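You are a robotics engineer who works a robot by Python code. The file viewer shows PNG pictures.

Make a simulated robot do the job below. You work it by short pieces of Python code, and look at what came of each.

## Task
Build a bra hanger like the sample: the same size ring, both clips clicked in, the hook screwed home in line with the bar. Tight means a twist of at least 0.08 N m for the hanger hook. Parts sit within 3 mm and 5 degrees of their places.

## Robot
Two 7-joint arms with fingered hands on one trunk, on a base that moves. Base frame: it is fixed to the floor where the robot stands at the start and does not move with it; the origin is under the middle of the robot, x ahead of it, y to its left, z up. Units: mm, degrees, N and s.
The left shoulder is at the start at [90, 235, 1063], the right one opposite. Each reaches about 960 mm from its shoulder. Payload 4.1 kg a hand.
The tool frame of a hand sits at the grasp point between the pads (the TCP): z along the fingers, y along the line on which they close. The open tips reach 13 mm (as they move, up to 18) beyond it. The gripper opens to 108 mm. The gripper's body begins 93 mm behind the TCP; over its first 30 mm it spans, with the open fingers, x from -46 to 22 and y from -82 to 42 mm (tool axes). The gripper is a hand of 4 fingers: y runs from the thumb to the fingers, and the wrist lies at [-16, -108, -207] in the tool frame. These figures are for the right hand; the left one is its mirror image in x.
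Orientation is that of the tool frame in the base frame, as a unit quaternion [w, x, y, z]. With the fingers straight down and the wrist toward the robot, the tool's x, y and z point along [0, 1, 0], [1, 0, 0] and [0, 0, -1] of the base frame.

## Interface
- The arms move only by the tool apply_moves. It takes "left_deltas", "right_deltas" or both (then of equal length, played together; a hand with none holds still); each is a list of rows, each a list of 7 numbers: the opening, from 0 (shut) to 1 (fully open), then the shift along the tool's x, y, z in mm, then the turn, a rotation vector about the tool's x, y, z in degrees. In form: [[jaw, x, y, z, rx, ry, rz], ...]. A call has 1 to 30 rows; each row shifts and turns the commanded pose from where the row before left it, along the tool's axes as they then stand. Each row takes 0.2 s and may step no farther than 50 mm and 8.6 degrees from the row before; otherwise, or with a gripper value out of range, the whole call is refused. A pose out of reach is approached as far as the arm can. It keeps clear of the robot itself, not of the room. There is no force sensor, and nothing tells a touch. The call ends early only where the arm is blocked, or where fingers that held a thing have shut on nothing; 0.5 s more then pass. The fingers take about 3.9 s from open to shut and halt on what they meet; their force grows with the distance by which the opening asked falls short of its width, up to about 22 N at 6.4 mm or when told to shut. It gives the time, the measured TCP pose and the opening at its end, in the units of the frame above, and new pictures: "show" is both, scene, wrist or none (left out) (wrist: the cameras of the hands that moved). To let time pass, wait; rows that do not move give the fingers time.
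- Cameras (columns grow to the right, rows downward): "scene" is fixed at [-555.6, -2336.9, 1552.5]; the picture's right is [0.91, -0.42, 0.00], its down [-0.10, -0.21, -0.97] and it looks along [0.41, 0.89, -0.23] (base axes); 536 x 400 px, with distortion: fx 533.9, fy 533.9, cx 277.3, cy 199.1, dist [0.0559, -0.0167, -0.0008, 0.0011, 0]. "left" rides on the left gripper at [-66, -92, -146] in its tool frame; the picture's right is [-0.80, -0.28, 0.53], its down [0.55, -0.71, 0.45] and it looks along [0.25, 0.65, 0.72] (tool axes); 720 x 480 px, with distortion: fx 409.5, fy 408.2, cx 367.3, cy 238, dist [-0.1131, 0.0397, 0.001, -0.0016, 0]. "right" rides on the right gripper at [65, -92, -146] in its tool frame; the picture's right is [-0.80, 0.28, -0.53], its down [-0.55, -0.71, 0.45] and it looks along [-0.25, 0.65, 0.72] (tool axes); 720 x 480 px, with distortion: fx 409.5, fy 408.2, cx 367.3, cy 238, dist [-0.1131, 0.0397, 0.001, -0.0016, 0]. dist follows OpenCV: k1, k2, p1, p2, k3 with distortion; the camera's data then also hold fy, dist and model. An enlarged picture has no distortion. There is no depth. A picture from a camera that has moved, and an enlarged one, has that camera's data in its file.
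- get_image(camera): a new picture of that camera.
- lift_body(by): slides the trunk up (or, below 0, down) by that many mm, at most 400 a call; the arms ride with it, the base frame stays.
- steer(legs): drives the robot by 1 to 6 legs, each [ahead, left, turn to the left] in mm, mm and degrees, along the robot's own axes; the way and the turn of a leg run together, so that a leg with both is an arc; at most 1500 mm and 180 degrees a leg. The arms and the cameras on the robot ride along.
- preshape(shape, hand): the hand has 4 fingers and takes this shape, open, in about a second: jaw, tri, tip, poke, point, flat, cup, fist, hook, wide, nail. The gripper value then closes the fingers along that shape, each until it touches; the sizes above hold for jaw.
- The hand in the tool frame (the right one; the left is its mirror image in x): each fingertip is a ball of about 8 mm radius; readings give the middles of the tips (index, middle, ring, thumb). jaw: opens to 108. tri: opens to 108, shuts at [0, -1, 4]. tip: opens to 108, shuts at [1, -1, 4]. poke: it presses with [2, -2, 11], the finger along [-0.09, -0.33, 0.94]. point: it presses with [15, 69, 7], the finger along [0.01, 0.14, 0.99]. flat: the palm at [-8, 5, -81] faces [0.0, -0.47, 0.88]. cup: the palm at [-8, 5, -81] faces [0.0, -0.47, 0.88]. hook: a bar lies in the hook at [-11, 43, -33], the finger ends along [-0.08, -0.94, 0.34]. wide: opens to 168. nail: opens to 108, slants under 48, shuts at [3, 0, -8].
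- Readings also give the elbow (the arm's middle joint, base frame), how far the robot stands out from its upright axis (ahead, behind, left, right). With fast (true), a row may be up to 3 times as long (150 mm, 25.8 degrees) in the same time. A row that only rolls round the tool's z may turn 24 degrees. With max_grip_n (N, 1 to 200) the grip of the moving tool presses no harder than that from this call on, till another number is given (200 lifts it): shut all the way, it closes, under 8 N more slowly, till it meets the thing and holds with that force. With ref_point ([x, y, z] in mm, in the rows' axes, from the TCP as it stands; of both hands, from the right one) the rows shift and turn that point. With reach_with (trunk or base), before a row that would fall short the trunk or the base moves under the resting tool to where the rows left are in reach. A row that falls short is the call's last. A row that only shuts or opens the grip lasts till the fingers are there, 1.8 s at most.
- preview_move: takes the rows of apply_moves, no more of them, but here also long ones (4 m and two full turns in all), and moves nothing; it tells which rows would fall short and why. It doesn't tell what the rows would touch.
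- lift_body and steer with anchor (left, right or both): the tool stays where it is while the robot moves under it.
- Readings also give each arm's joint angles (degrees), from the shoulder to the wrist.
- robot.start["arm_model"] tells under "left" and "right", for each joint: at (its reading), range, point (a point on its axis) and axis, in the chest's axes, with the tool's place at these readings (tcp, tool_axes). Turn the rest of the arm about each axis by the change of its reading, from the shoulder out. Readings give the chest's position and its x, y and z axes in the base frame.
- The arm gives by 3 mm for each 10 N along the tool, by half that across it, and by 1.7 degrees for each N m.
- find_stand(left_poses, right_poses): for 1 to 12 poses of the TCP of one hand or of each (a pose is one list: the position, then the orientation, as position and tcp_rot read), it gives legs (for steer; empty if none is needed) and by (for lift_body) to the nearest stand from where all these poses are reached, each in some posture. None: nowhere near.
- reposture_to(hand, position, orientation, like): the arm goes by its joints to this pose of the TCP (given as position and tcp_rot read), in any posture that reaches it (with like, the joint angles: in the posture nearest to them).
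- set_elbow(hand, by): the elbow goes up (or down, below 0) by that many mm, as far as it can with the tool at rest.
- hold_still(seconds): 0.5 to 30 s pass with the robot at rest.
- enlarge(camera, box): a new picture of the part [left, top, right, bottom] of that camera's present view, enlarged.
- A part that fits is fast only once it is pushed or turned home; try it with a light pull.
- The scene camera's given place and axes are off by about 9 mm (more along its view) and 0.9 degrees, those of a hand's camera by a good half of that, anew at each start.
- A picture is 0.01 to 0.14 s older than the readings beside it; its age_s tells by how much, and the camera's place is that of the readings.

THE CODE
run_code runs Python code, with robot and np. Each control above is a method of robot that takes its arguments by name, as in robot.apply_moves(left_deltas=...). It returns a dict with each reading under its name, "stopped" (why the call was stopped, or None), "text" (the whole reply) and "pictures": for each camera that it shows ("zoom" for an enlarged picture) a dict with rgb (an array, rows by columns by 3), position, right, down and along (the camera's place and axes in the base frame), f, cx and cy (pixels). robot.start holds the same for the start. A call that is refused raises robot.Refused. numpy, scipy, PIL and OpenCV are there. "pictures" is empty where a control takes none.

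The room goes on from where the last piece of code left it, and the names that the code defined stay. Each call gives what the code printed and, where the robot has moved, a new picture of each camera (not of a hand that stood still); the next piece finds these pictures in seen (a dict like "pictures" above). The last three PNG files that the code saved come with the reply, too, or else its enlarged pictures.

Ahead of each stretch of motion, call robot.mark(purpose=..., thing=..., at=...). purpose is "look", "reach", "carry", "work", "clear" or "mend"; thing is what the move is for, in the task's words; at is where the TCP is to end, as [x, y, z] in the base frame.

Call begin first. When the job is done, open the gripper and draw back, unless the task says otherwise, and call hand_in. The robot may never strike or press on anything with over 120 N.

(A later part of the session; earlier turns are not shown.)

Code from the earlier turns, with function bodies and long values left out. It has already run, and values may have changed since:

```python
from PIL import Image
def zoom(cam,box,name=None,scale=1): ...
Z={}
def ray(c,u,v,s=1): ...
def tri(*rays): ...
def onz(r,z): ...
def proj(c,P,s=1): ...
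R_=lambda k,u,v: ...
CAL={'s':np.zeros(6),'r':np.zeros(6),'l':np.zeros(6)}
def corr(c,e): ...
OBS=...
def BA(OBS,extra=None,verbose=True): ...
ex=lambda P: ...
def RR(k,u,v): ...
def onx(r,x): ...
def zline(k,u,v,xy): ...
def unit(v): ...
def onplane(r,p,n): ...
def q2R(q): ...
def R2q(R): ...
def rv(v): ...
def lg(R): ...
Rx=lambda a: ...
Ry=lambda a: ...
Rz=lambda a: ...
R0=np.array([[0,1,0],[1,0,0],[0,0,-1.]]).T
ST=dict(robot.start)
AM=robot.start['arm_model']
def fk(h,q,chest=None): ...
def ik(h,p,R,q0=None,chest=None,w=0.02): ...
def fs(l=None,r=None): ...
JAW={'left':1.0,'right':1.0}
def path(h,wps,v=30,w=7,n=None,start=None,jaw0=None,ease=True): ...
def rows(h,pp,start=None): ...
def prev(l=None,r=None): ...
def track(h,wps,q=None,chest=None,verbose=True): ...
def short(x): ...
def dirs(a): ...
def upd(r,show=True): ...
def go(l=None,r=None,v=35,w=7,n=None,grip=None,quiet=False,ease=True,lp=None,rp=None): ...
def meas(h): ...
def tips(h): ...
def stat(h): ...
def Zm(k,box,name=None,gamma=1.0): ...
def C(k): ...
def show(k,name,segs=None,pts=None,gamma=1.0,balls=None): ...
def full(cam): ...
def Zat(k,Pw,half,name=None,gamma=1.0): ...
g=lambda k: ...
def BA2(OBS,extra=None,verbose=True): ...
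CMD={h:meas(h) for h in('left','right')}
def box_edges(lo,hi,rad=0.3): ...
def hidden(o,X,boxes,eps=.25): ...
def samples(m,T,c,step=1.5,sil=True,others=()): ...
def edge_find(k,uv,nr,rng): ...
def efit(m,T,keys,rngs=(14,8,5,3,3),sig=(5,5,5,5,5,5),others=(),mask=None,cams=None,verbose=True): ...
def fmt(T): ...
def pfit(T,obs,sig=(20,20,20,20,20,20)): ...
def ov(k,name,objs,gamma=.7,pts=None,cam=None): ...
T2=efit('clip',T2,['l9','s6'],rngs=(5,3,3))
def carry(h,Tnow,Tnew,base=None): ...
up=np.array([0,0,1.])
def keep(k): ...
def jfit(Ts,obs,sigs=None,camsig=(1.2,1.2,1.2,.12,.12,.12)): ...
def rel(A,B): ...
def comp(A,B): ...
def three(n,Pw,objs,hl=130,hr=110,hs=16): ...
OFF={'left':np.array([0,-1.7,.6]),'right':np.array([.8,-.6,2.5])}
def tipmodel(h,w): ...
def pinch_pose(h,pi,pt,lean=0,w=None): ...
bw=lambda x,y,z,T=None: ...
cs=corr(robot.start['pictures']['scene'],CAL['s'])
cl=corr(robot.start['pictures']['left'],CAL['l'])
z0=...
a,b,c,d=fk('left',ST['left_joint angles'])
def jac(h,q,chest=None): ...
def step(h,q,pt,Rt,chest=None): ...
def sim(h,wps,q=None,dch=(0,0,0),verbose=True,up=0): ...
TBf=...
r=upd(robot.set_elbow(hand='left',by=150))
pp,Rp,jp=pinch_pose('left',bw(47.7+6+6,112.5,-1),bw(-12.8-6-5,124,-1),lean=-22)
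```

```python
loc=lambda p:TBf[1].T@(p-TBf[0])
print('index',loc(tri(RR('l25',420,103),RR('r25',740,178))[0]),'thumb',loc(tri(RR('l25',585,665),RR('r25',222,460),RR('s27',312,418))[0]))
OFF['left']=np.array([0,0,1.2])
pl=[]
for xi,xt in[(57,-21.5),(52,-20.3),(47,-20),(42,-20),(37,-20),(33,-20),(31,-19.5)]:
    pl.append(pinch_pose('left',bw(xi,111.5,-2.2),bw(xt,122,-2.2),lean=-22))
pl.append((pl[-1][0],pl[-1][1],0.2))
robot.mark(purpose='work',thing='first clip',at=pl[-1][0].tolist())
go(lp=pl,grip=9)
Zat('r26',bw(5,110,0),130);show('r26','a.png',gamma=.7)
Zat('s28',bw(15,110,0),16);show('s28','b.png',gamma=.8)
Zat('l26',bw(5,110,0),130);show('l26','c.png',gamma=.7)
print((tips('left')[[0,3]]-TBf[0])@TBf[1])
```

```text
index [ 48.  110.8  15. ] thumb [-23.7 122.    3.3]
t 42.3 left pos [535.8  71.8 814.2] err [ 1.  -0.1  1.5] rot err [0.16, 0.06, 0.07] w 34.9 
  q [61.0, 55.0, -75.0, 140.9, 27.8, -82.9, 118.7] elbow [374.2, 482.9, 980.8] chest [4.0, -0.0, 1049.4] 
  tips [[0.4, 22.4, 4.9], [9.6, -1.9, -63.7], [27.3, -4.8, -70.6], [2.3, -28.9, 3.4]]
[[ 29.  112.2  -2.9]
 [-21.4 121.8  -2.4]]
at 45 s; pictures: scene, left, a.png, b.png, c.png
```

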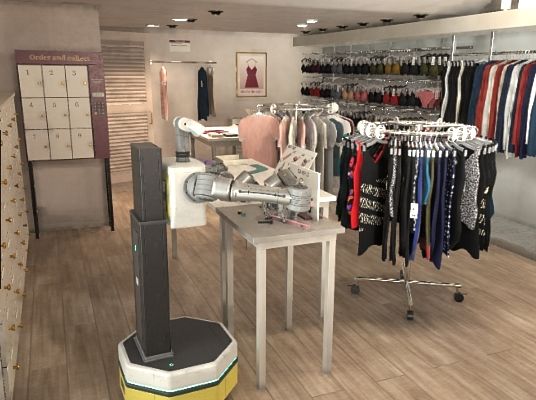

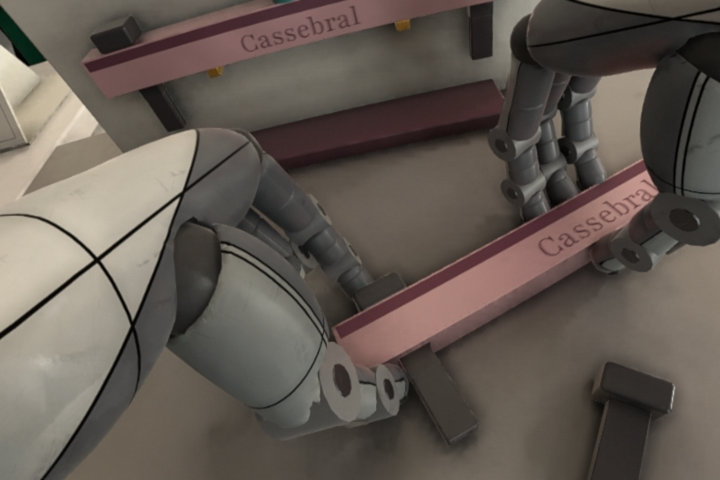

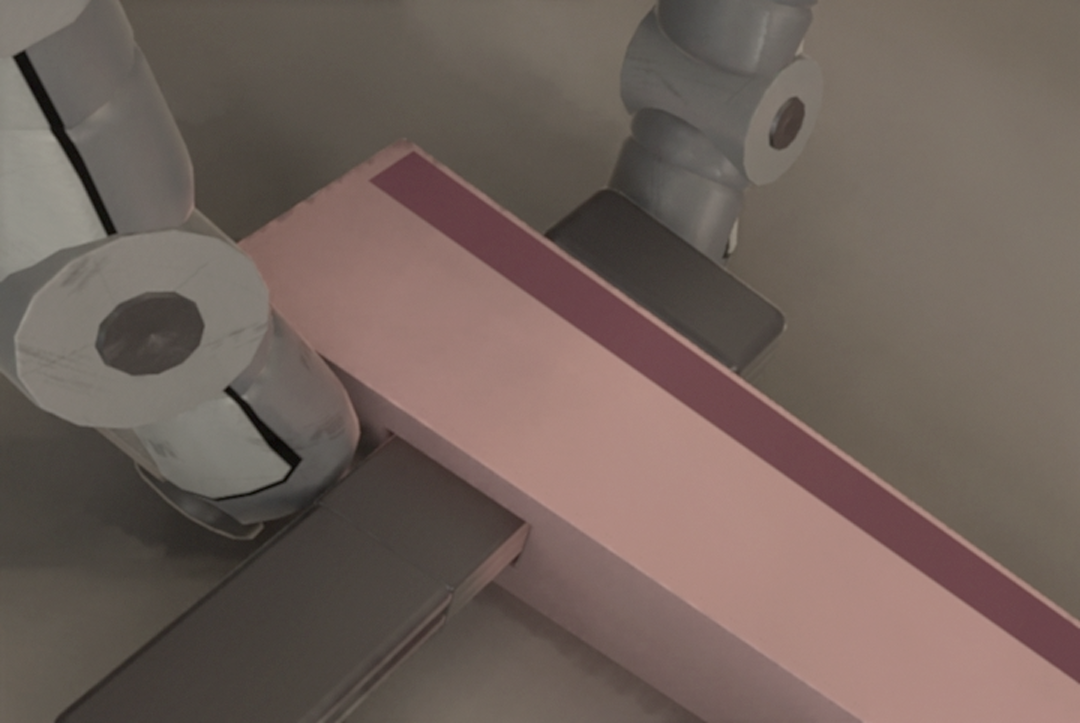

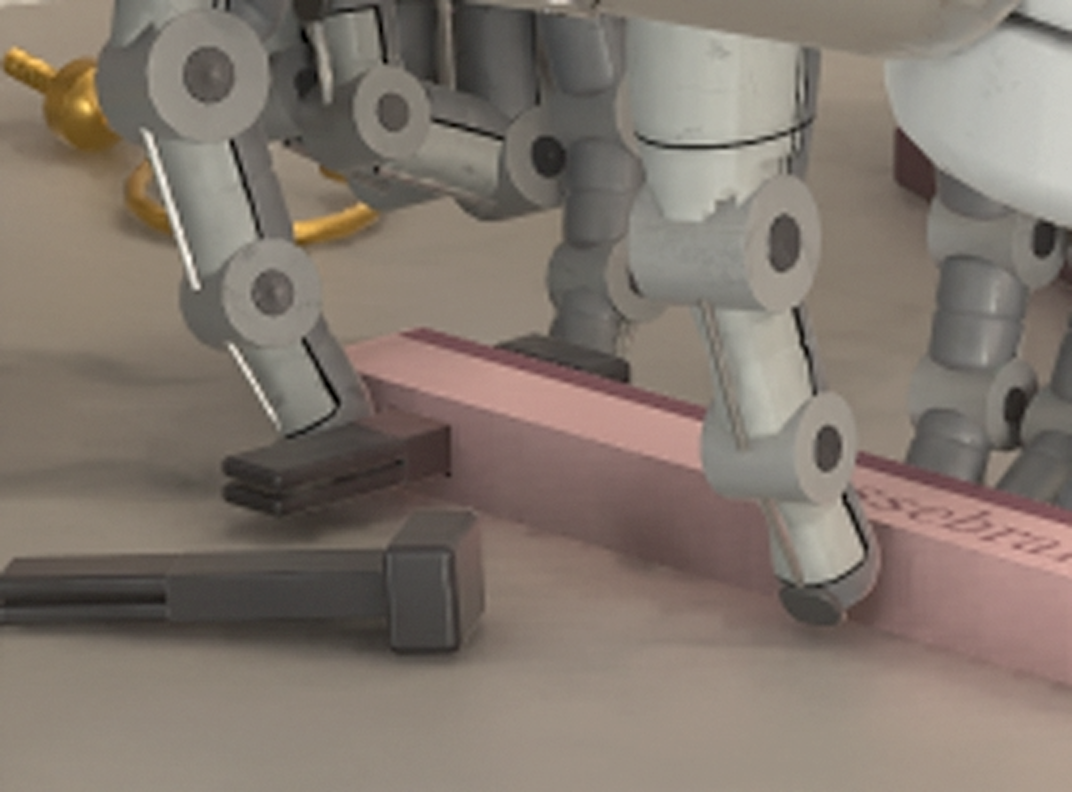

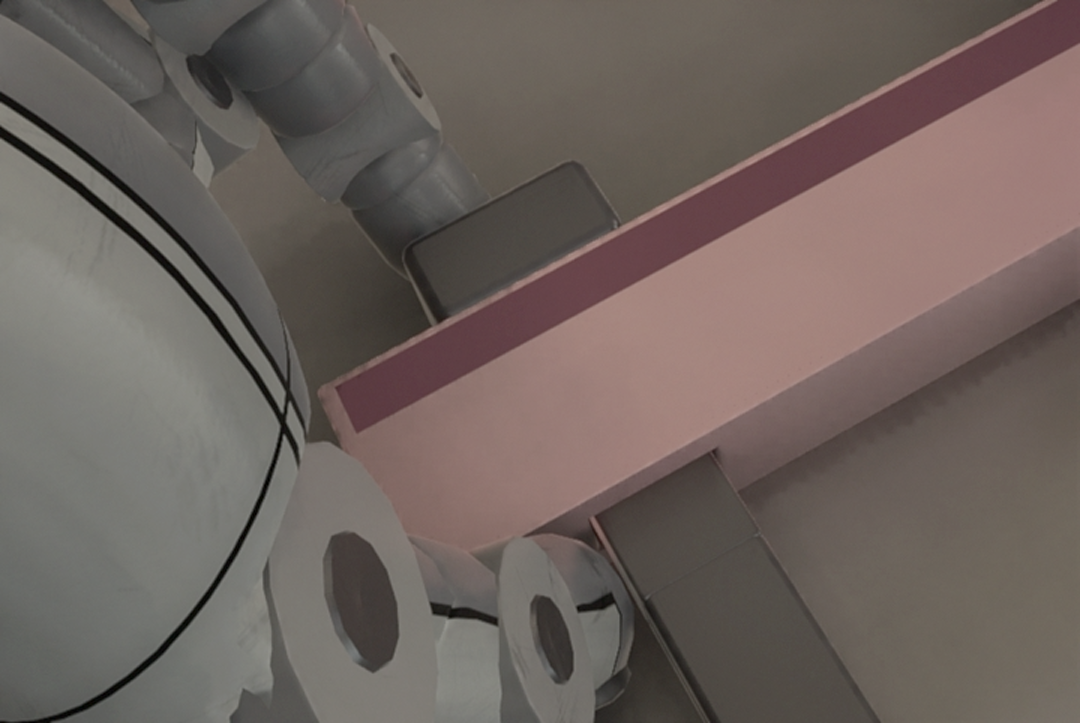

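```python
keep('lf');keep('rf')
TBf,T1=jfit([TBf,comp(TBf,([13,106.8,0],np.eye(3)))],[(0,'r26','Ltf',405,138),(0,'l26','Ltf',318,389),(0,'s28','Ltf',418,328),(0,'rf','Rtf',580,435),(1,'l26','ml',647,598),(1,'l26','mr',762,533),(1,'r26','ml',319,500),(1,'r26','mr',453,592)],sigs=[(3,3,.5,.3,.3,3),(5,5,.5,.5,.5,3)])
go(lp=[(CMD['left'][0],CMD['left'][1],0.0)],grip=200)
Zat('r27',bw(5,110,0),130);ov('r27','a.png',[('clip',comp(TBf,([12.8,106.8,0],np.eye(3)))),('bar',TBf)])
Zat('l27',bw(5,110,0),130);show('l27','c.png',gamma=.7)
```

```text
res [] rms 0.35
p [564.61, -41.41, 812.67] yaw,pitch,roll [19.21, -0.29, -0.14]
p [541.44, 62.84, 812.49] yaw,pitch,roll [18.39, -0.31, -0.02]
rel p [12.42, 106.07, 0.03] yaw,pitch,roll [-0.82, -0.01, 0.12] sd [0.46, 0.56, 0.65, 0.86, 0.58, 0.58]
t 52.7 left pos [535.9  71.8 814. ] err [ 1.1 -0.1  1.3] rot err [0.24, 0.14, 0.06] w 31.5 
  q [60.9, 55.0, -75.0, 140.9, 27.7, -83.0, 118.7] elbow [374.2, 482.9, 980.8] chest [4.0, 0.1, 1049.4] 
  tips [[0.8, 20.0, 3.8], [9.6, -1.9, -63.7], [27.3, -4.8, -70.6], [2.3, -28.9, 3.4]]
at 54 s; pictures: scene, a.png, c.png
```

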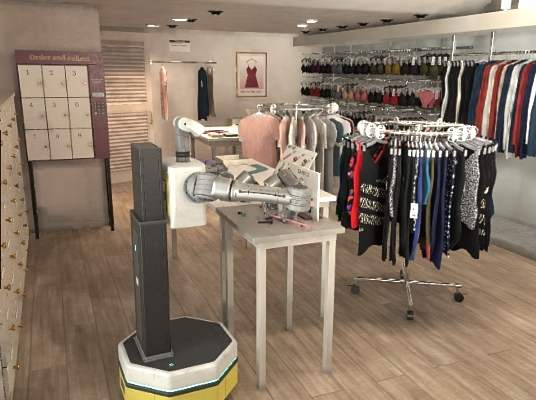

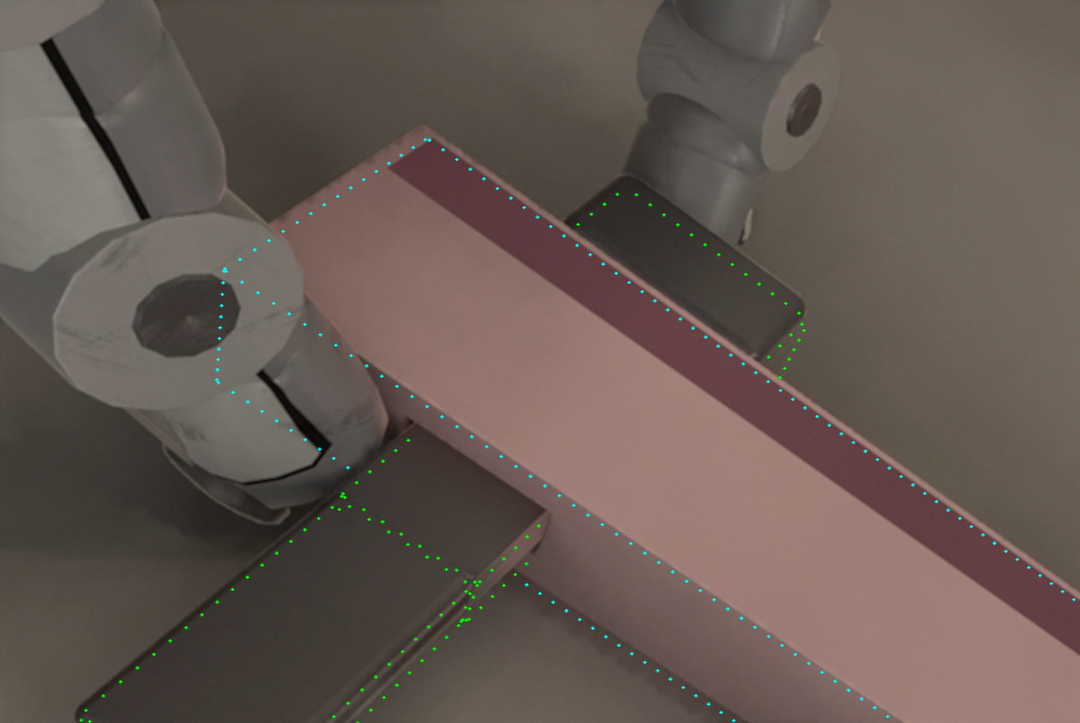

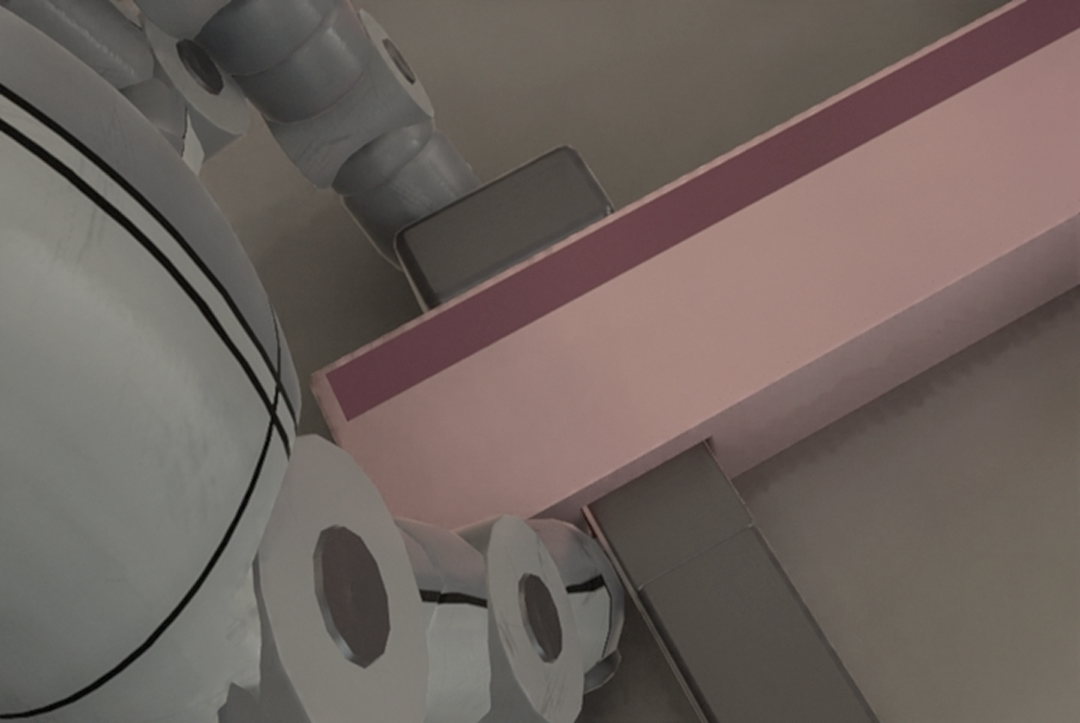

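```python
robot.mark(purpose='work',thing='first clip',at=bw(-7,108,2).tolist())
pl=[]
for xi,yi,xt,yt in[(33,111,-24,123),(35,110,-30,124),(36,109,-37,124),(37,108,-44,124),(38,107,-51,124),(39,106,-57,123),(39,104,-62,119),(39,102,-63,113),(39,100,-62,107.5),(42,100,-59,107),(45,100,-56,107),(48,100,-53,107),(50.5,100,-50.5,107)]:
    pl.append(pinch_pose('left',bw(xi,yi,-1.5),bw(xt,yt,-2.0),lean=-22))
go(lp=pl)
Zat('r28',bw(-10,110,0),150);ov('r28','a.png',[('clip',comp(TBf,([12.8,106.8,0],np.eye(3)))),('bar',TBf)])
Zat('l28',bw(-10,110,0),150);show('l28','c.png',gamma=.7)
print((tips('left')[[0,3]]-TBf[0])@TBf[1])
```

```text
t 57.6 left pos [531.1  56.  814.8] err [-0.1  0.6  1.1] rot err [-0.02, 0.01, -0.03] w 87.0 
  q [62.4, 48.8, -76.0, 141.0, 27.6, -94.2, 128.1] elbow [397.3, 450.0, 966.7] chest [4.3, -0.1, 1049.2] 
  tips [[0.6, 50.8, 4.4], [8.7, -3.3, -51.5], [26.9, -8.2, -60.0], [5.8, -53.8, 1.2]]
[[ 51.2 101.6  -2.3]
 [-53.4 108.3  -0.5]]
at 58 s; pictures: scene, left, a.png, c.png
```

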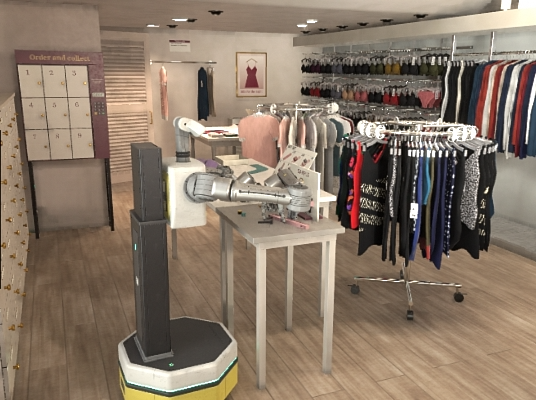

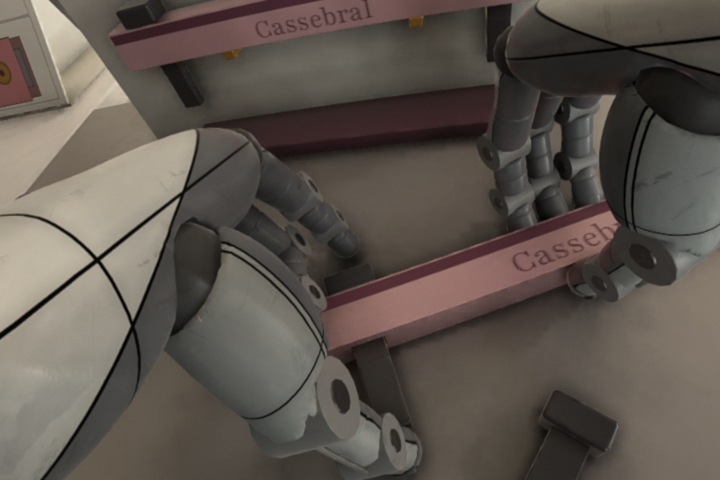

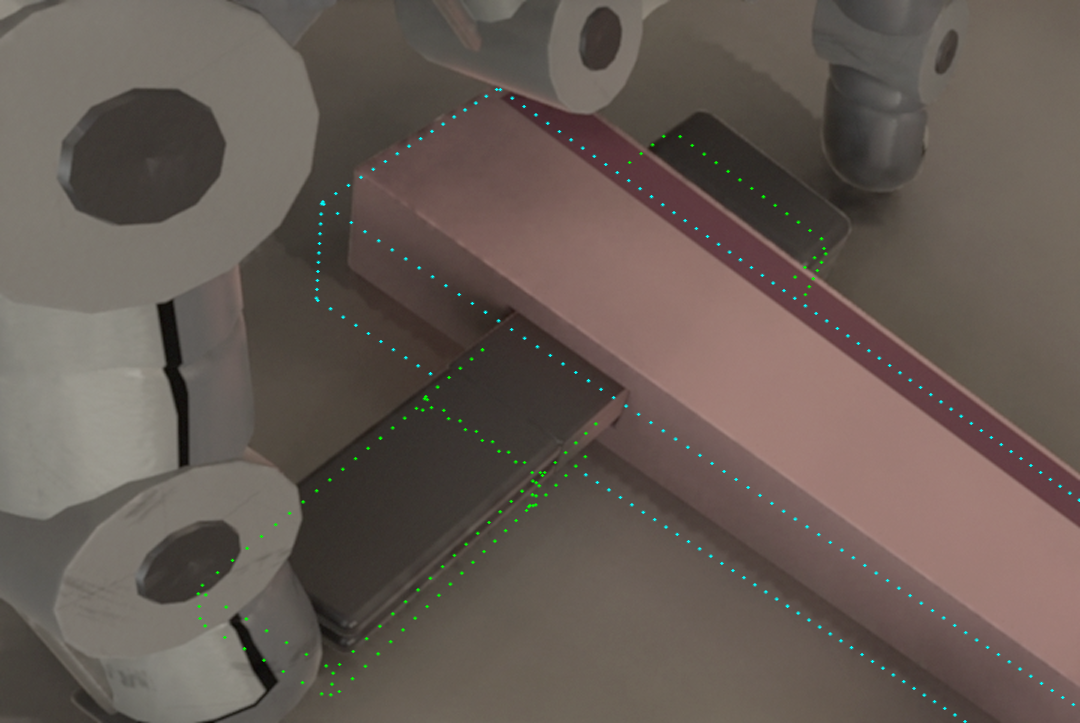

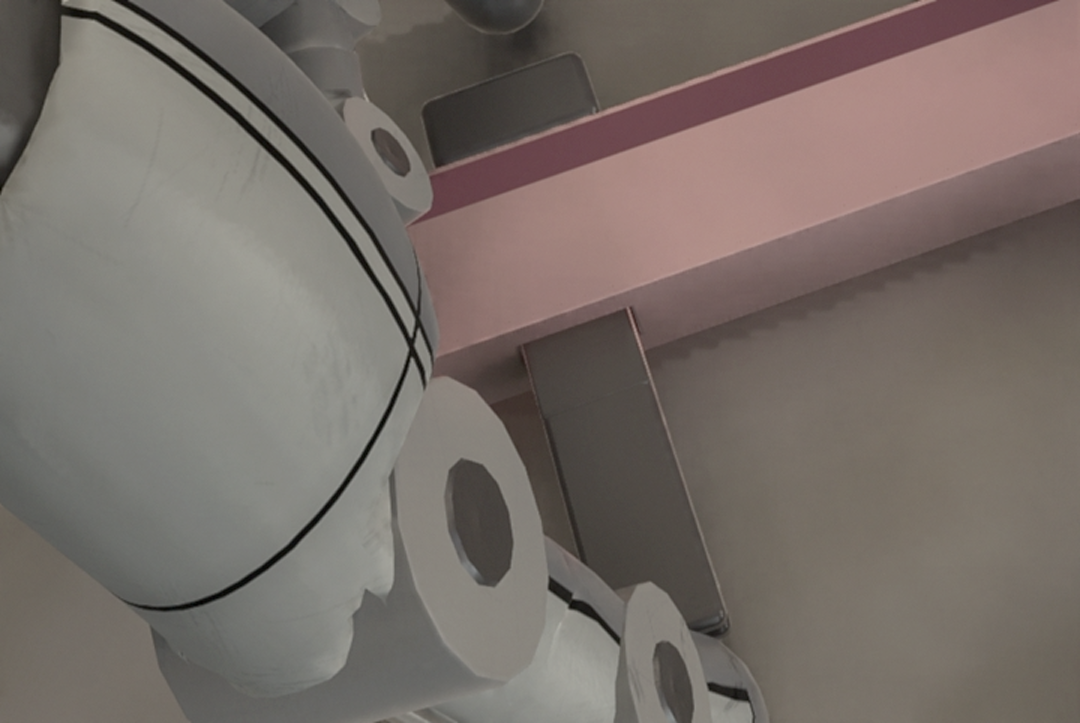

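```python
TBf=(np.array([565.5,-41.2,812.6]),Rz(18.2))
TA=(np.array([560,8,812.6]),Rz(-38))
prA,RrA=carry('right',TBf,TA)
pL,RL=CMD['left']
WL=[(pL+TBf[1]@[-7,0,2],RL,JAW['left'],6),(pL+[-8,15,45],RL,None,20),([595,215,895],Rz(-38)@R0,1.0)]
WR=[(CMD['right'][0]+4*up,CMD['right'][1],0,3),(prA+4*up,RrA,0,10),(prA,RrA,0,3)]
print(short(prev(l=WL)));print(short(prev(l=WL+[WL[-1]]*3,r=[CMD['right']]*3+WR)))
sim('left',WL);sim('right',WR+[([560,8,860],RrA),([471,-8,850],Rz(55)@R0),([471,-8,815],Rz(55)@R0),([545,-115,815],Rz(52)@R0),([520,-95,815],Rz(52)@R0)])
```

```text
every row is in reach
every row is in reach
left start [ 62.  49. -76. 141.  28. -94. 128.] elbow [396. 447. 967.]
  [525.  53. 816.] [ 62.  48. -76. 141.  28. -95. 128.] err 0 elbow [397. 445. 966.] min z 966 wrist [ 392.  106. 1002.]
  [523.  70. 859.] [  45.   35.  -47.  142.   26. -113.  104.] err 3 elbow [364. 398. 846.] min z 846 wrist [ 394.  123. 1045.]
  [595 215 895] [ 46.  59. -28. 126.  69. -81.  26.] err 0 elbow [316. 526. 951.] min z 836 wrist [ 520.  294. 1102.]
right start [  73.   48.  -63.  115. -128.   75. -118.] elbow [ 423. -425. 1030.]
  [563. -34. 815.] [  73.   48.  -64.  114. -128.   74. -119.] err 0 elbow [ 423. -424. 1028.] min z 1028 wrist [ 460.  -93. 1017.]
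  [565.  14. 815.] [  83.   25.  -69.   99. -130.  113.  -65.] err 0 elbow [ 473. -265. 1038.] min z 1010 wrist [ 459.   67. 1017.]
  [565.  14. 811.] [  82.   25.  -69.   98. -130.  113.  -65.] err 0 elbow [ 473. -265. 1036.] min z 1036 wrist [ 459.   67. 1013.]
  [560   8 860] [  88.   28.  -70.  100. -123.  113.  -64.] err 0 elbow [ 474. -271. 1082.] min z 1059 wrist [ 454.   60. 1062.]
  [471  -8 850] [  81.   53.  -70.  121. -108.   57. -145.] err 0 elbow [ 417. -437. 1085.] min z 1084 wrist [ 422. -106. 1057.]
  [471  -8 815] [  78.   52.  -72.  121. -113.   56. -144.] err 0 elbow [ 418. -436. 1063.] min z 1063 wrist [ 422. -106. 1022.]
  [ 545 -115  815] [  73.   65.  -73.  111.  -98.   46. -169.] err 0 elbow [ 358. -510. 1072.] min z 1064 wrist [ 491. -210. 1022.]
  [520 -95 815] [  74.   64.  -73.  116. -103.   48. -160.] err 0 elbow [ 366. -502. 1074.] min z 1074 wrist [ 466. -190. 1022.]
at 58 s; pictures: scene
```

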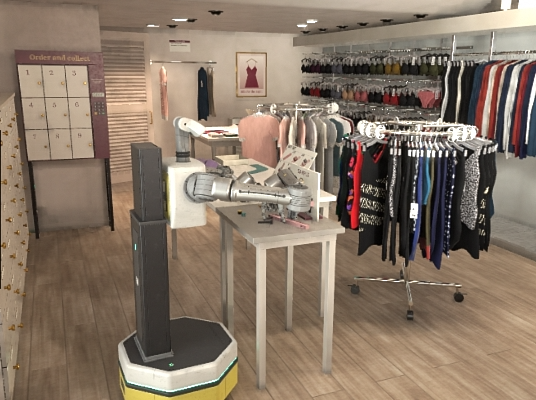

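```python
WL=[(pL+[0,0,2],RL,0.95),(pL+[6,8,35],Rz(-14)@RL,1.0,15),([595,215,895],Rz(-38)@R0,1.0)]
sim('left',WL)
def safe(h,wps,zmin=935):
    q=np.array(ST[h+'_joint angles'],float);s=fk(h,q)[:2];ok=True
    for p,R,j in path(h,[a[:2] for a in wps],v=30,w=7,start=s):
        q,e=step(h,q,p,R);el=fk(h,q)[2][3]
        if (el[2]<zmin and el[0]>230 and el[1]>-300) or e>4: ok=False;print('unsafe',np.round(p),np.round(q),np.round(el),round(e));break
    return ok
OKL=safe('left',WL);print(OKL)
```

```text
left start [ 62.  49. -76. 141.  28. -94. 128.] elbow [396. 447. 967.]
  [531.  55. 816.] [ 62.  49. -76. 140.  28. -94. 128.] err 0 elbow [396. 447. 968.] min z 968 wrist [ 399.  108. 1002.]
  [537.  63. 849.] [ 65.  57. -72. 141.  35. -78. 113.] err 0 elbow [ 378.  484. 1008.] min z 988 wrist [ 422.  147. 1035.]
  [595 215 895] [ 78.  79. -75. 128.  74. -49.  36.] err 0 elbow [ 296.  554. 1127.] min z 1018 wrist [ 520.  294. 1102.]
True
at 58 s; pictures: none, as the robot has not moved
```

```python
TA=(np.array([560,8,812.6]),Rz(-37))
prA,RrA=carry('right',TBf,TA)
WR=[(CMD['right'][0]+5*up,CMD['right'][1],0,3),(prA+5*up,RrA,0,10),(prA,RrA,0,3)]
robot.mark(purpose='clear',thing='first clip',at=[595,215,895])
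go(l=WL)
robot.mark(purpose='carry',thing='bar',at=prA.tolist())
go(r=WR,w=5.5)
keep('lf');keep('rf')
Zat('s30',[520,-20,812],24);ov('s30','a.png',[('bar',TA),('clip',T2)])
```

```text
t 61.1 left pos [595.3 215.  895.4] err [0.3 0.  0.4] rot err [0.0, 0.0, 0.05] w 103.8 
  q [76.8, 79.3, -73.5, 128.4, 73.9, -50.0, 36.4] elbow [293.8, 554.4, 1124.8] chest [4.1, 0.2, 1048.3] 
  tips [[-0.1, 56.3, 4.2], [8.7, -3.3, -51.5], [26.9, -8.2, -60.0], [6.7, -60.4, 2.2]]
t 64.6 right pos [564.5  13.4 815.5] err [-0.1 -1.1  4.2] rot err [-0.11, 0.25, 0.07] w 22.6 
  q [93.7, 27.0, -82.6, 98.6, -118.3, 102.0, -58.3] elbow [476.4, -254.9, 1108.2] chest [5.2, 1.5, 1048.7] 
  tips [[9.3, 17.5, 4.0], [-8.1, 18.5, 3.4], [-26.8, 17.5, -0.7], [-0.2, -19.0, 3.2]]
at 65 s; pictures: scene, right, left, a.png
```

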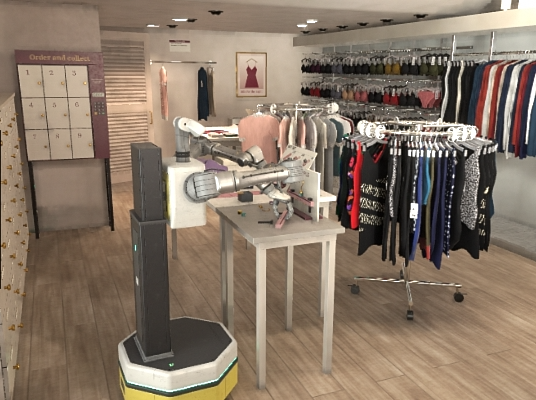

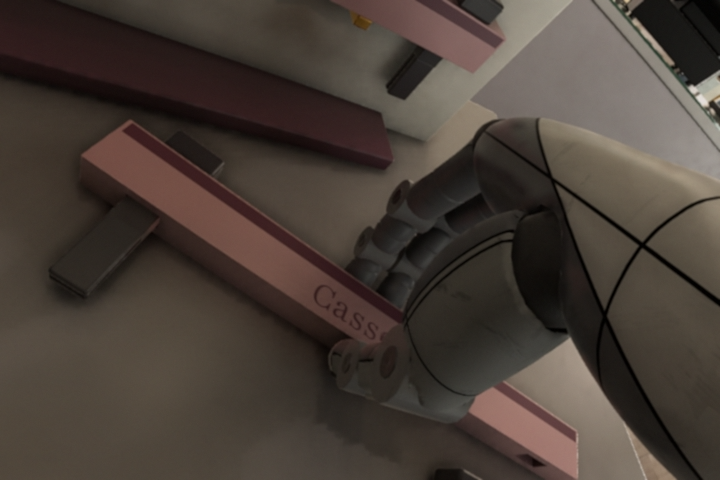

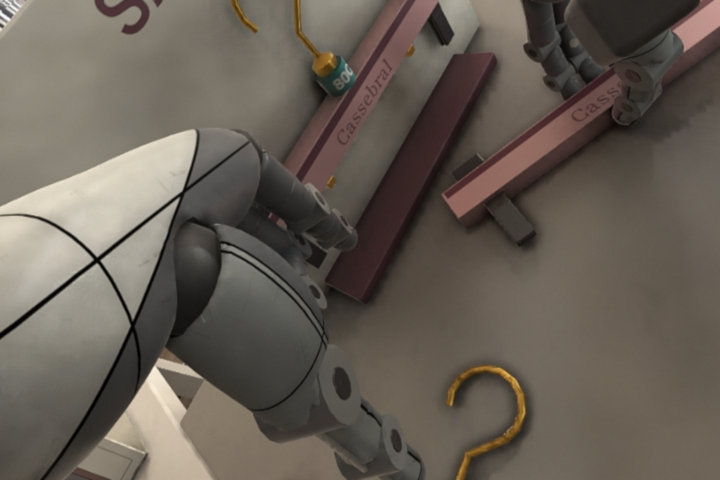

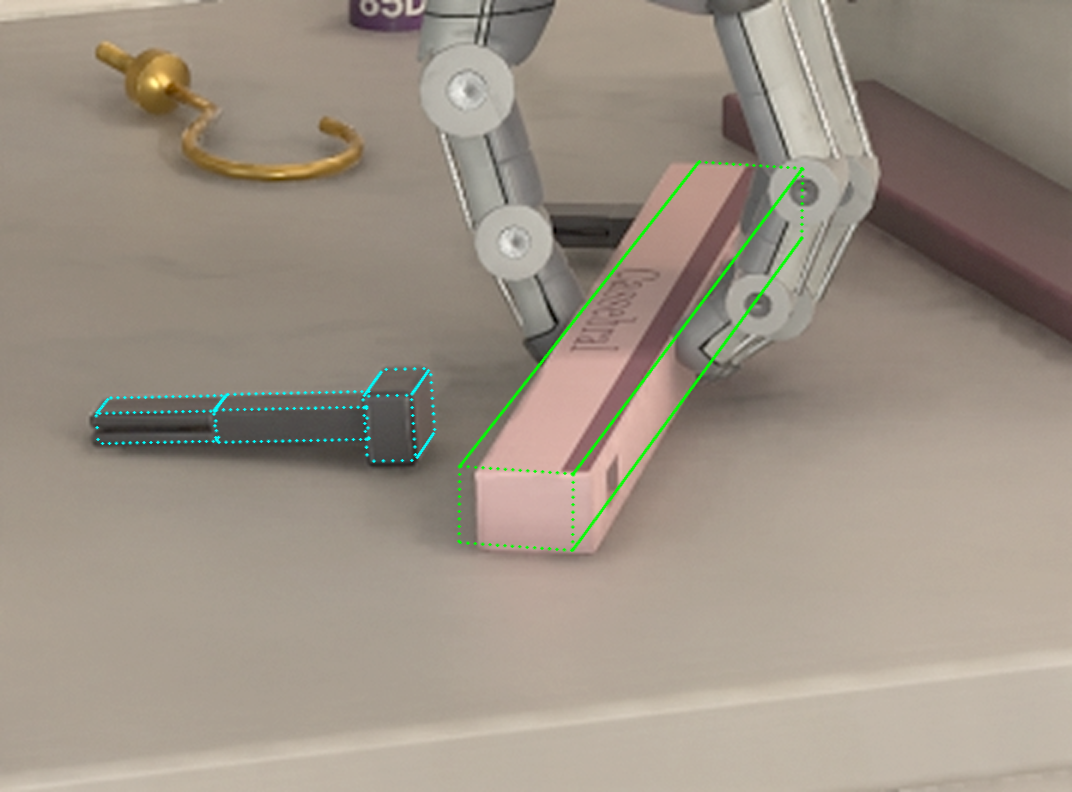

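```python
Zm('l30',[400,355,580,480],'c.png',.8)
T2=(np.array([482.5,-15.7,811.6]),Rz(-34.6)@Ry(-4.6));T2f=(np.array([482.5,-15.7,811.3]),Rz(-34.6))
OFF['right']=np.array([.5,-.8,2.7])
p2,R2,j2=pinch_pose('right',bw(-13.5,13,0,T2f),bw(-13.5,-13,0,T2f),lean=-12)
p,R=CMD['right']
robot.mark(purpose='clear',thing='bar',at=[545,8,862])
go(r=[(p,R,0.36),(p+[0,0,22],R,0.45,15),([545,8,862],Rz(10)@R,0.55)],quiet=True)
robot.mark(purpose='reach',thing='second clip',at=p2.tolist())
upd(robot.preshape(shape='tip',hand='right'));JAW['right']=1.0
go(r=[(p2+[0,0,35],R2,0.3),(p2+[0,0,3],R2,0.25,12)],w=7.5)
Zat('r31',bw(-20,0,0,T2f),130);ov('r31','a.png',[('clip',T2)])
Zat('s31',bw(0,0,5,T2f),16);show('s31','b.png',gamma=.8,balls=tips('right')[[0,3]])
print((tips('right')[[0,3]]-T2f[0])@T2f[1])
```

```text
t 72.8 right pos [470.1  -6.4 818.4] err [-0.5  0.5  3.2] rot err [-0.3, 0.36, -0.17] w 27.5 
  q [96.7, 48.8, -89.8, 128.7, -127.9, 55.2, -121.6] elbow [433.3, -383.2, 1159.7] chest [4.6, 0.8, 1048.7] 
  tips [[0.1, 17.8, 4.3], [-9.6, -5.0, -52.2], [-26.6, -7.0, -60.7], [-0.3, -20.4, 2.0]]
[[-14.5  18.6   3.7]
 [-15.  -19.7   4.3]]
at 73 s; pictures: scene, right, c.png, a.png, b.png
```

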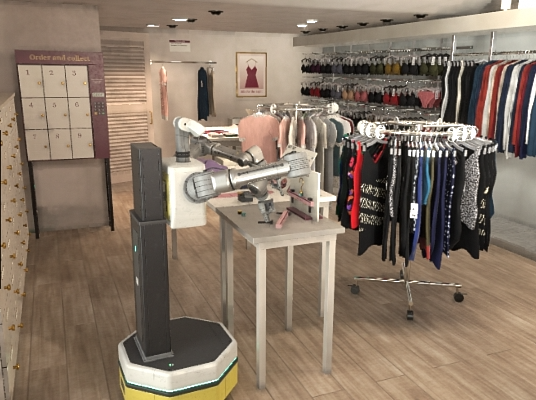

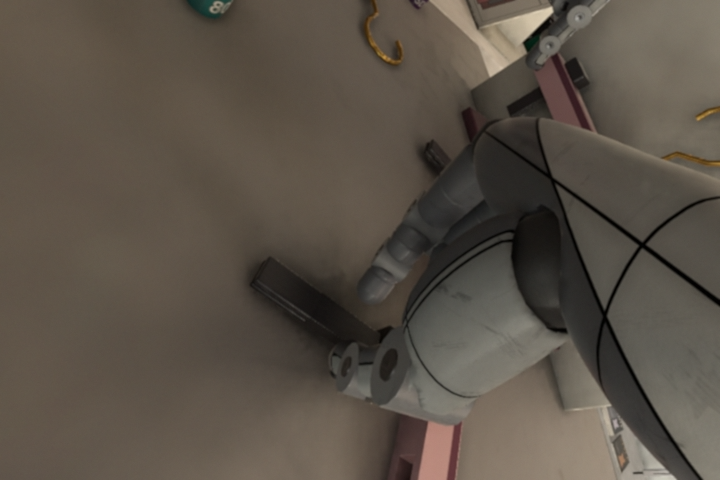

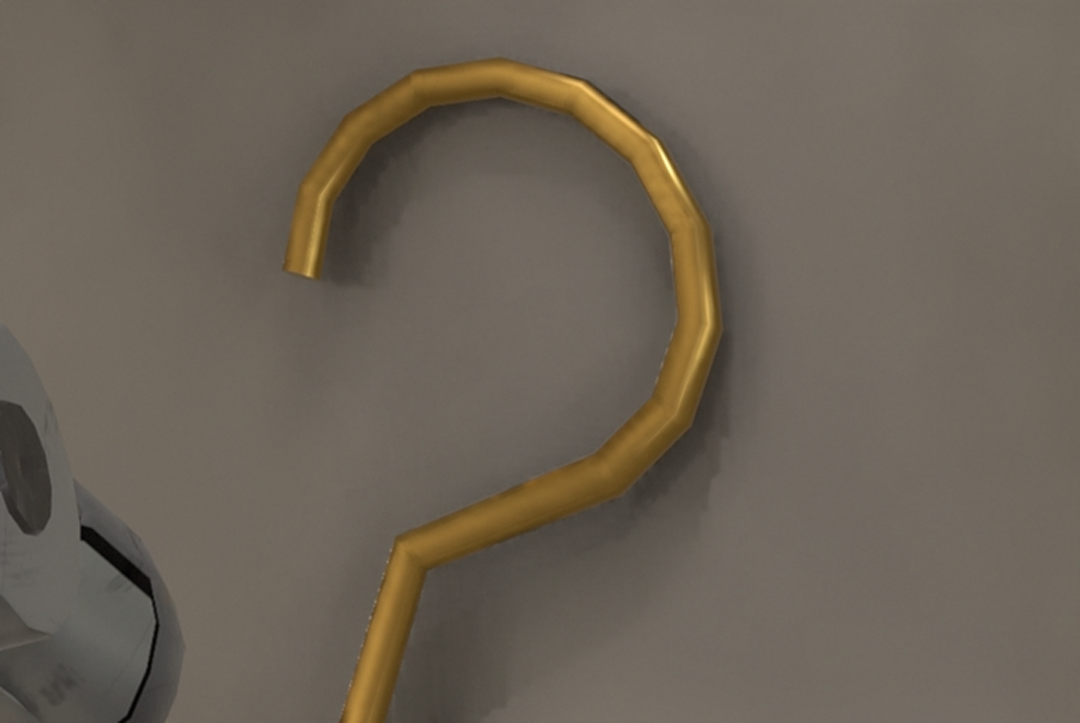

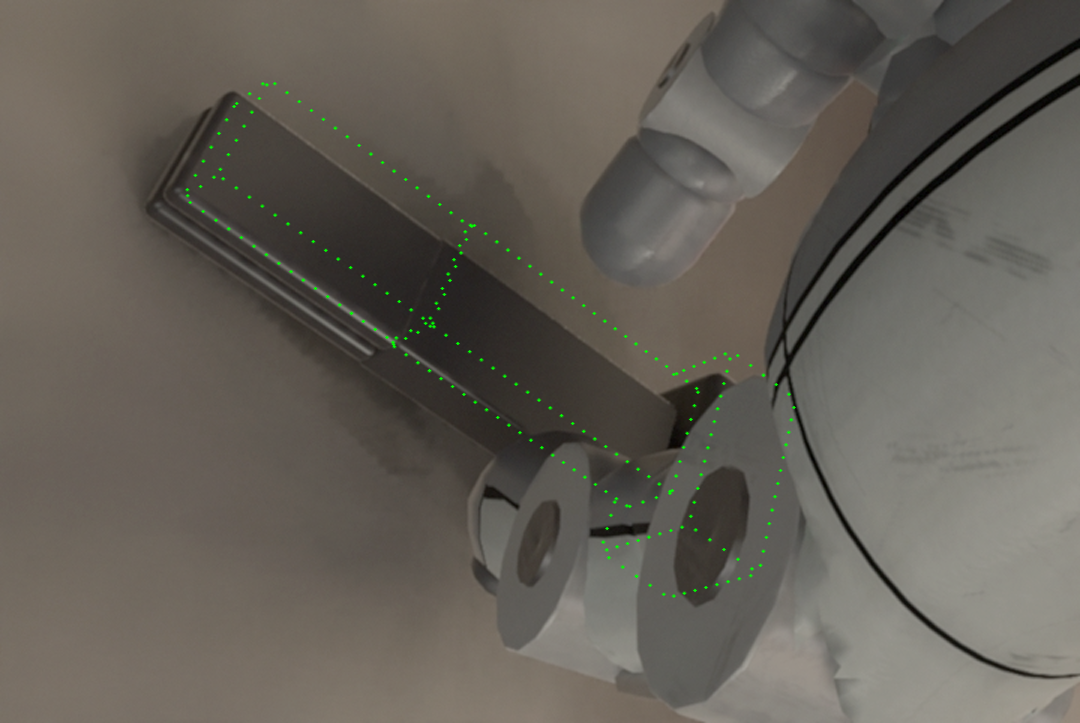

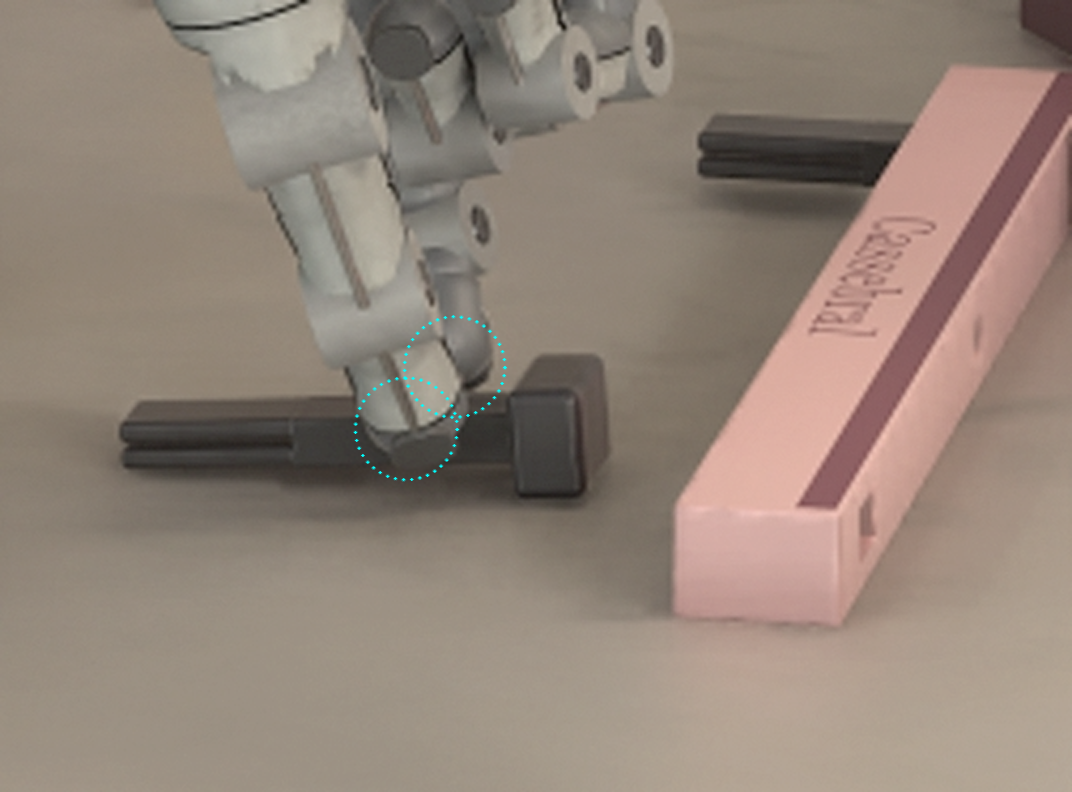

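```python
p=CMD['right'][0]+T2f[1]@[1.5,-1.5,-4.2]
go(rp=[(p+[0,0,1],R2,0.24),(p,R2,0.2),(p,R2,0.0)],grip=5)
Zat('r32',bw(-20,0,0,T2f),130);show('r32','a.png',gamma=.7)
Zat('s32',bw(0,0,5,T2f),16);show('s32','b.png',gamma=.8)
print((tips('right')[[0,3]]-T2f[0])@T2f[1])
```

```text
t 74.6 right pos [470.8 -10.5 815. ] err [-0.2 -1.5  4. ] rot err [-0.3, 0.36, -0.17] w 8.3 
  q [96.2, 48.8, -90.0, 128.6, -128.5, 55.1, -121.6] elbow [432.8, -384.5, 1159.1] chest [4.4, 0.7, 1048.7] 
  tips [[2.0, 10.0, 5.4], [-8.9, -4.2, -55.5], [-27.0, -7.4, -64.1], [-0.3, -14.8, 3.6]]
[[-13.3   7.9  -1.5]
 [-11.7 -17.   -0.4]]
at 75 s; pictures: scene, right, a.png, b.png
```

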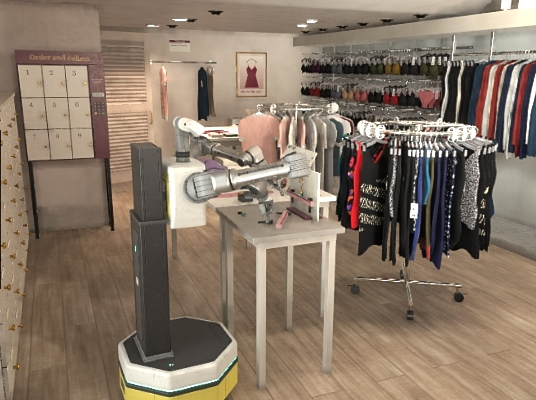

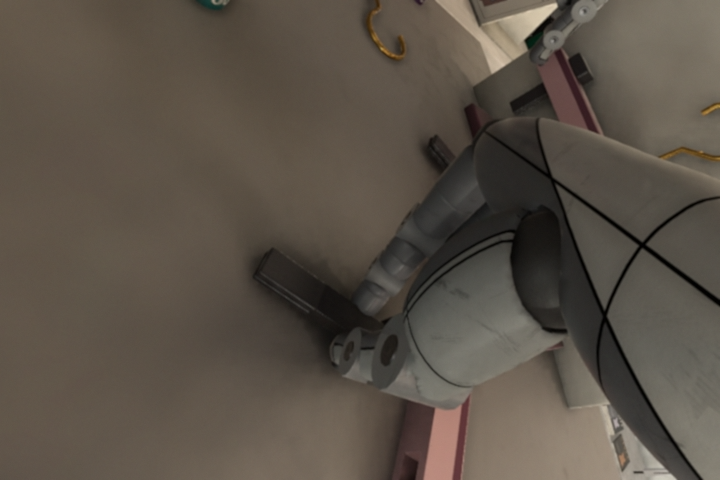

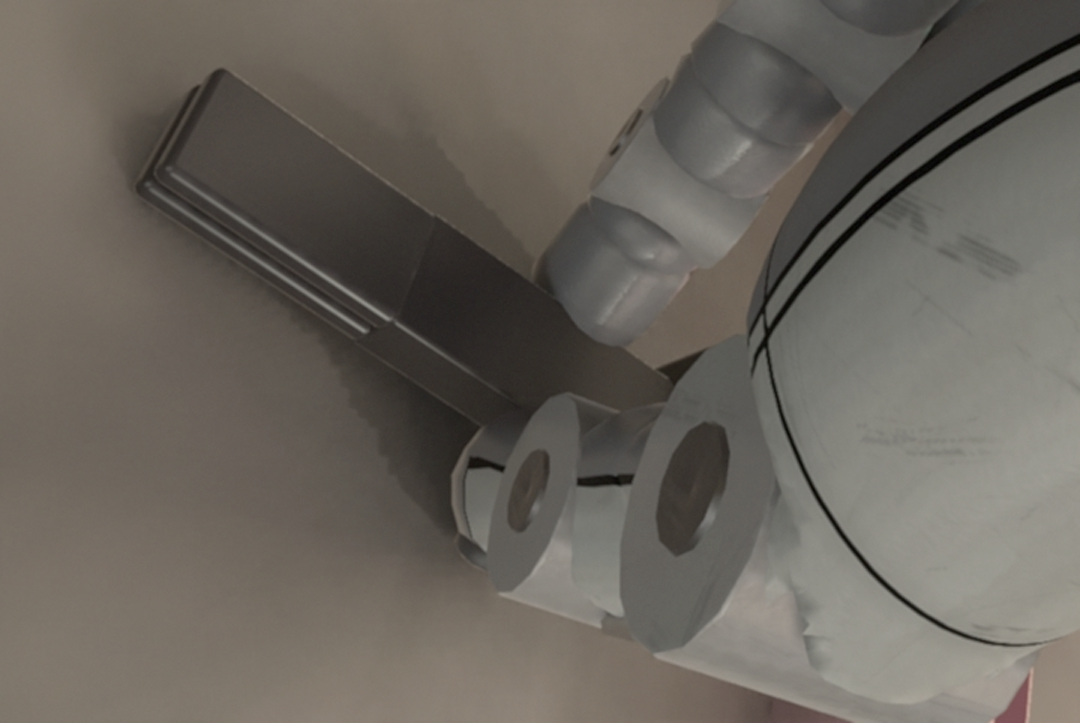

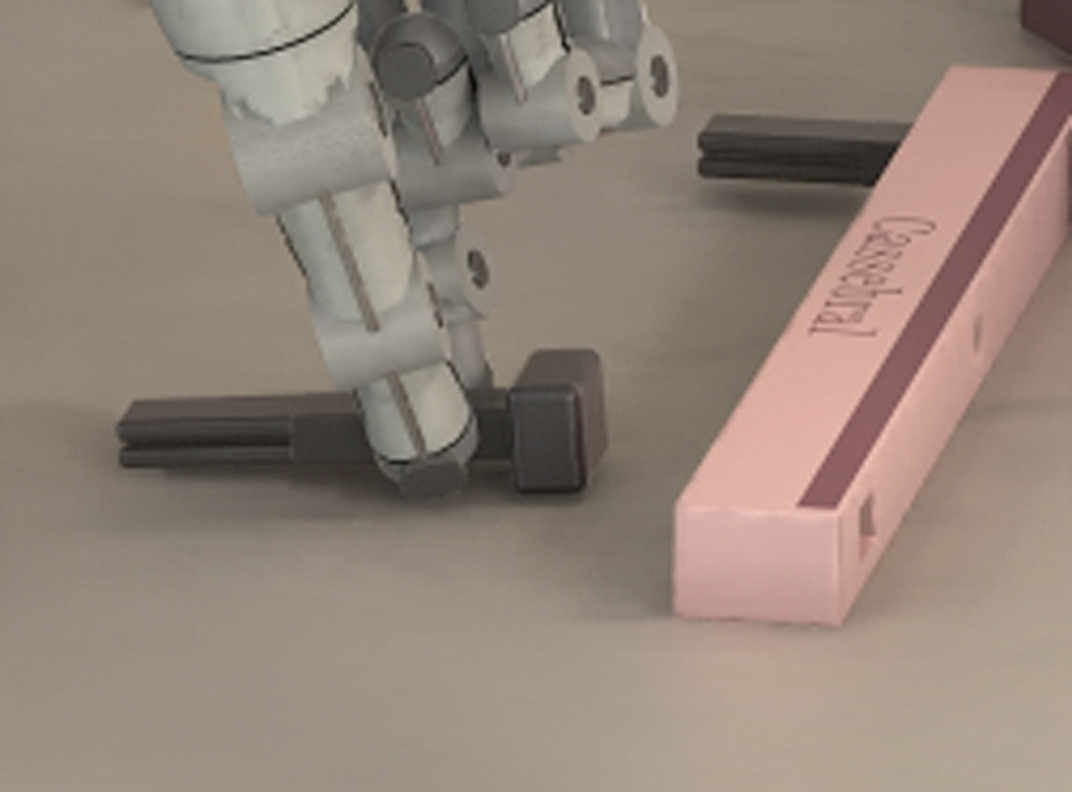

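```python
for n in('tipI','tipT','c1slb','c1mlb'): OBS.pop(n,None)
OBS['c2tl']=[('r31',232,92),('s6',76,238),('s31',135,400)]
OBS['c2tr']=[('r31',178,191),('s6',60,259),('s31',121,422)]
OBS['c2ml']=[('r31',443,240),('l9',657,414),('s31',308,397)]
OBS['c2mr']=[('r31',398,340),('l9',712,293),('s31',291,420)]
OBS['c2sl']=[('r31',677,405),('l9',219,380)]
OBS['bLtf']+=[('r9',166,37),('l10f',0,0)][:1]
OBS['bLtn']+=[('r9',41,127)];OBS['bLbn']+=[('r9',44,180)]
E,P=BA2(OBS,ex,False);CAL.update(E);print({k:np.round(v,2).tolist() for k,v in CAL.items()},P['bRbn'],P['c2ml'],P['c2mr'])
keep('lf')
TA,=jfit([(np.array([560,6,812.6]),Rz(-34.6))],[(0,'s31','Rbf',676,503),(0,'s31','Rtf',840,509),(0,'s31','Rbb',675,615),(0,'s31','Rtb',840,625),(0,'s31','Lbf',949,66),(0,'lf','Ltf',442,194),(0,'lf','Lbf',459,218),(0,'lf','Lbb',467,228)],sigs=[(9,9,.5,.3,.3,5)])
Image.fromarray(Z['lf']['rgb']).save('a.png')
```

```text
{'s': [-4.79, 4.43, -3.33, -0.53, 0.32, -0.28], 'r': [2.92, 0.2, 3.8, -0.06, -0.18, -0.3], 'l': [-0.81, -0.75, -0.09, -0.25, -0.01, 0.1]} [ 597.1 -173.3  802.4] [456.7   7.7 811.3] [449.   -3.1 811.3]
res [('s31', 'Rtf', [0.1, 3.2]), ('s31', 'Rtb', [-0.5, -2.9]), ('lf', 'Lbf', [-0.8, -2.8])] rms 0.82
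p [559.7, 6.75, 811.95] yaw,pitch,roll [-34.67, -0.12, -0.0]
at 75 s; pictures: a.png
```

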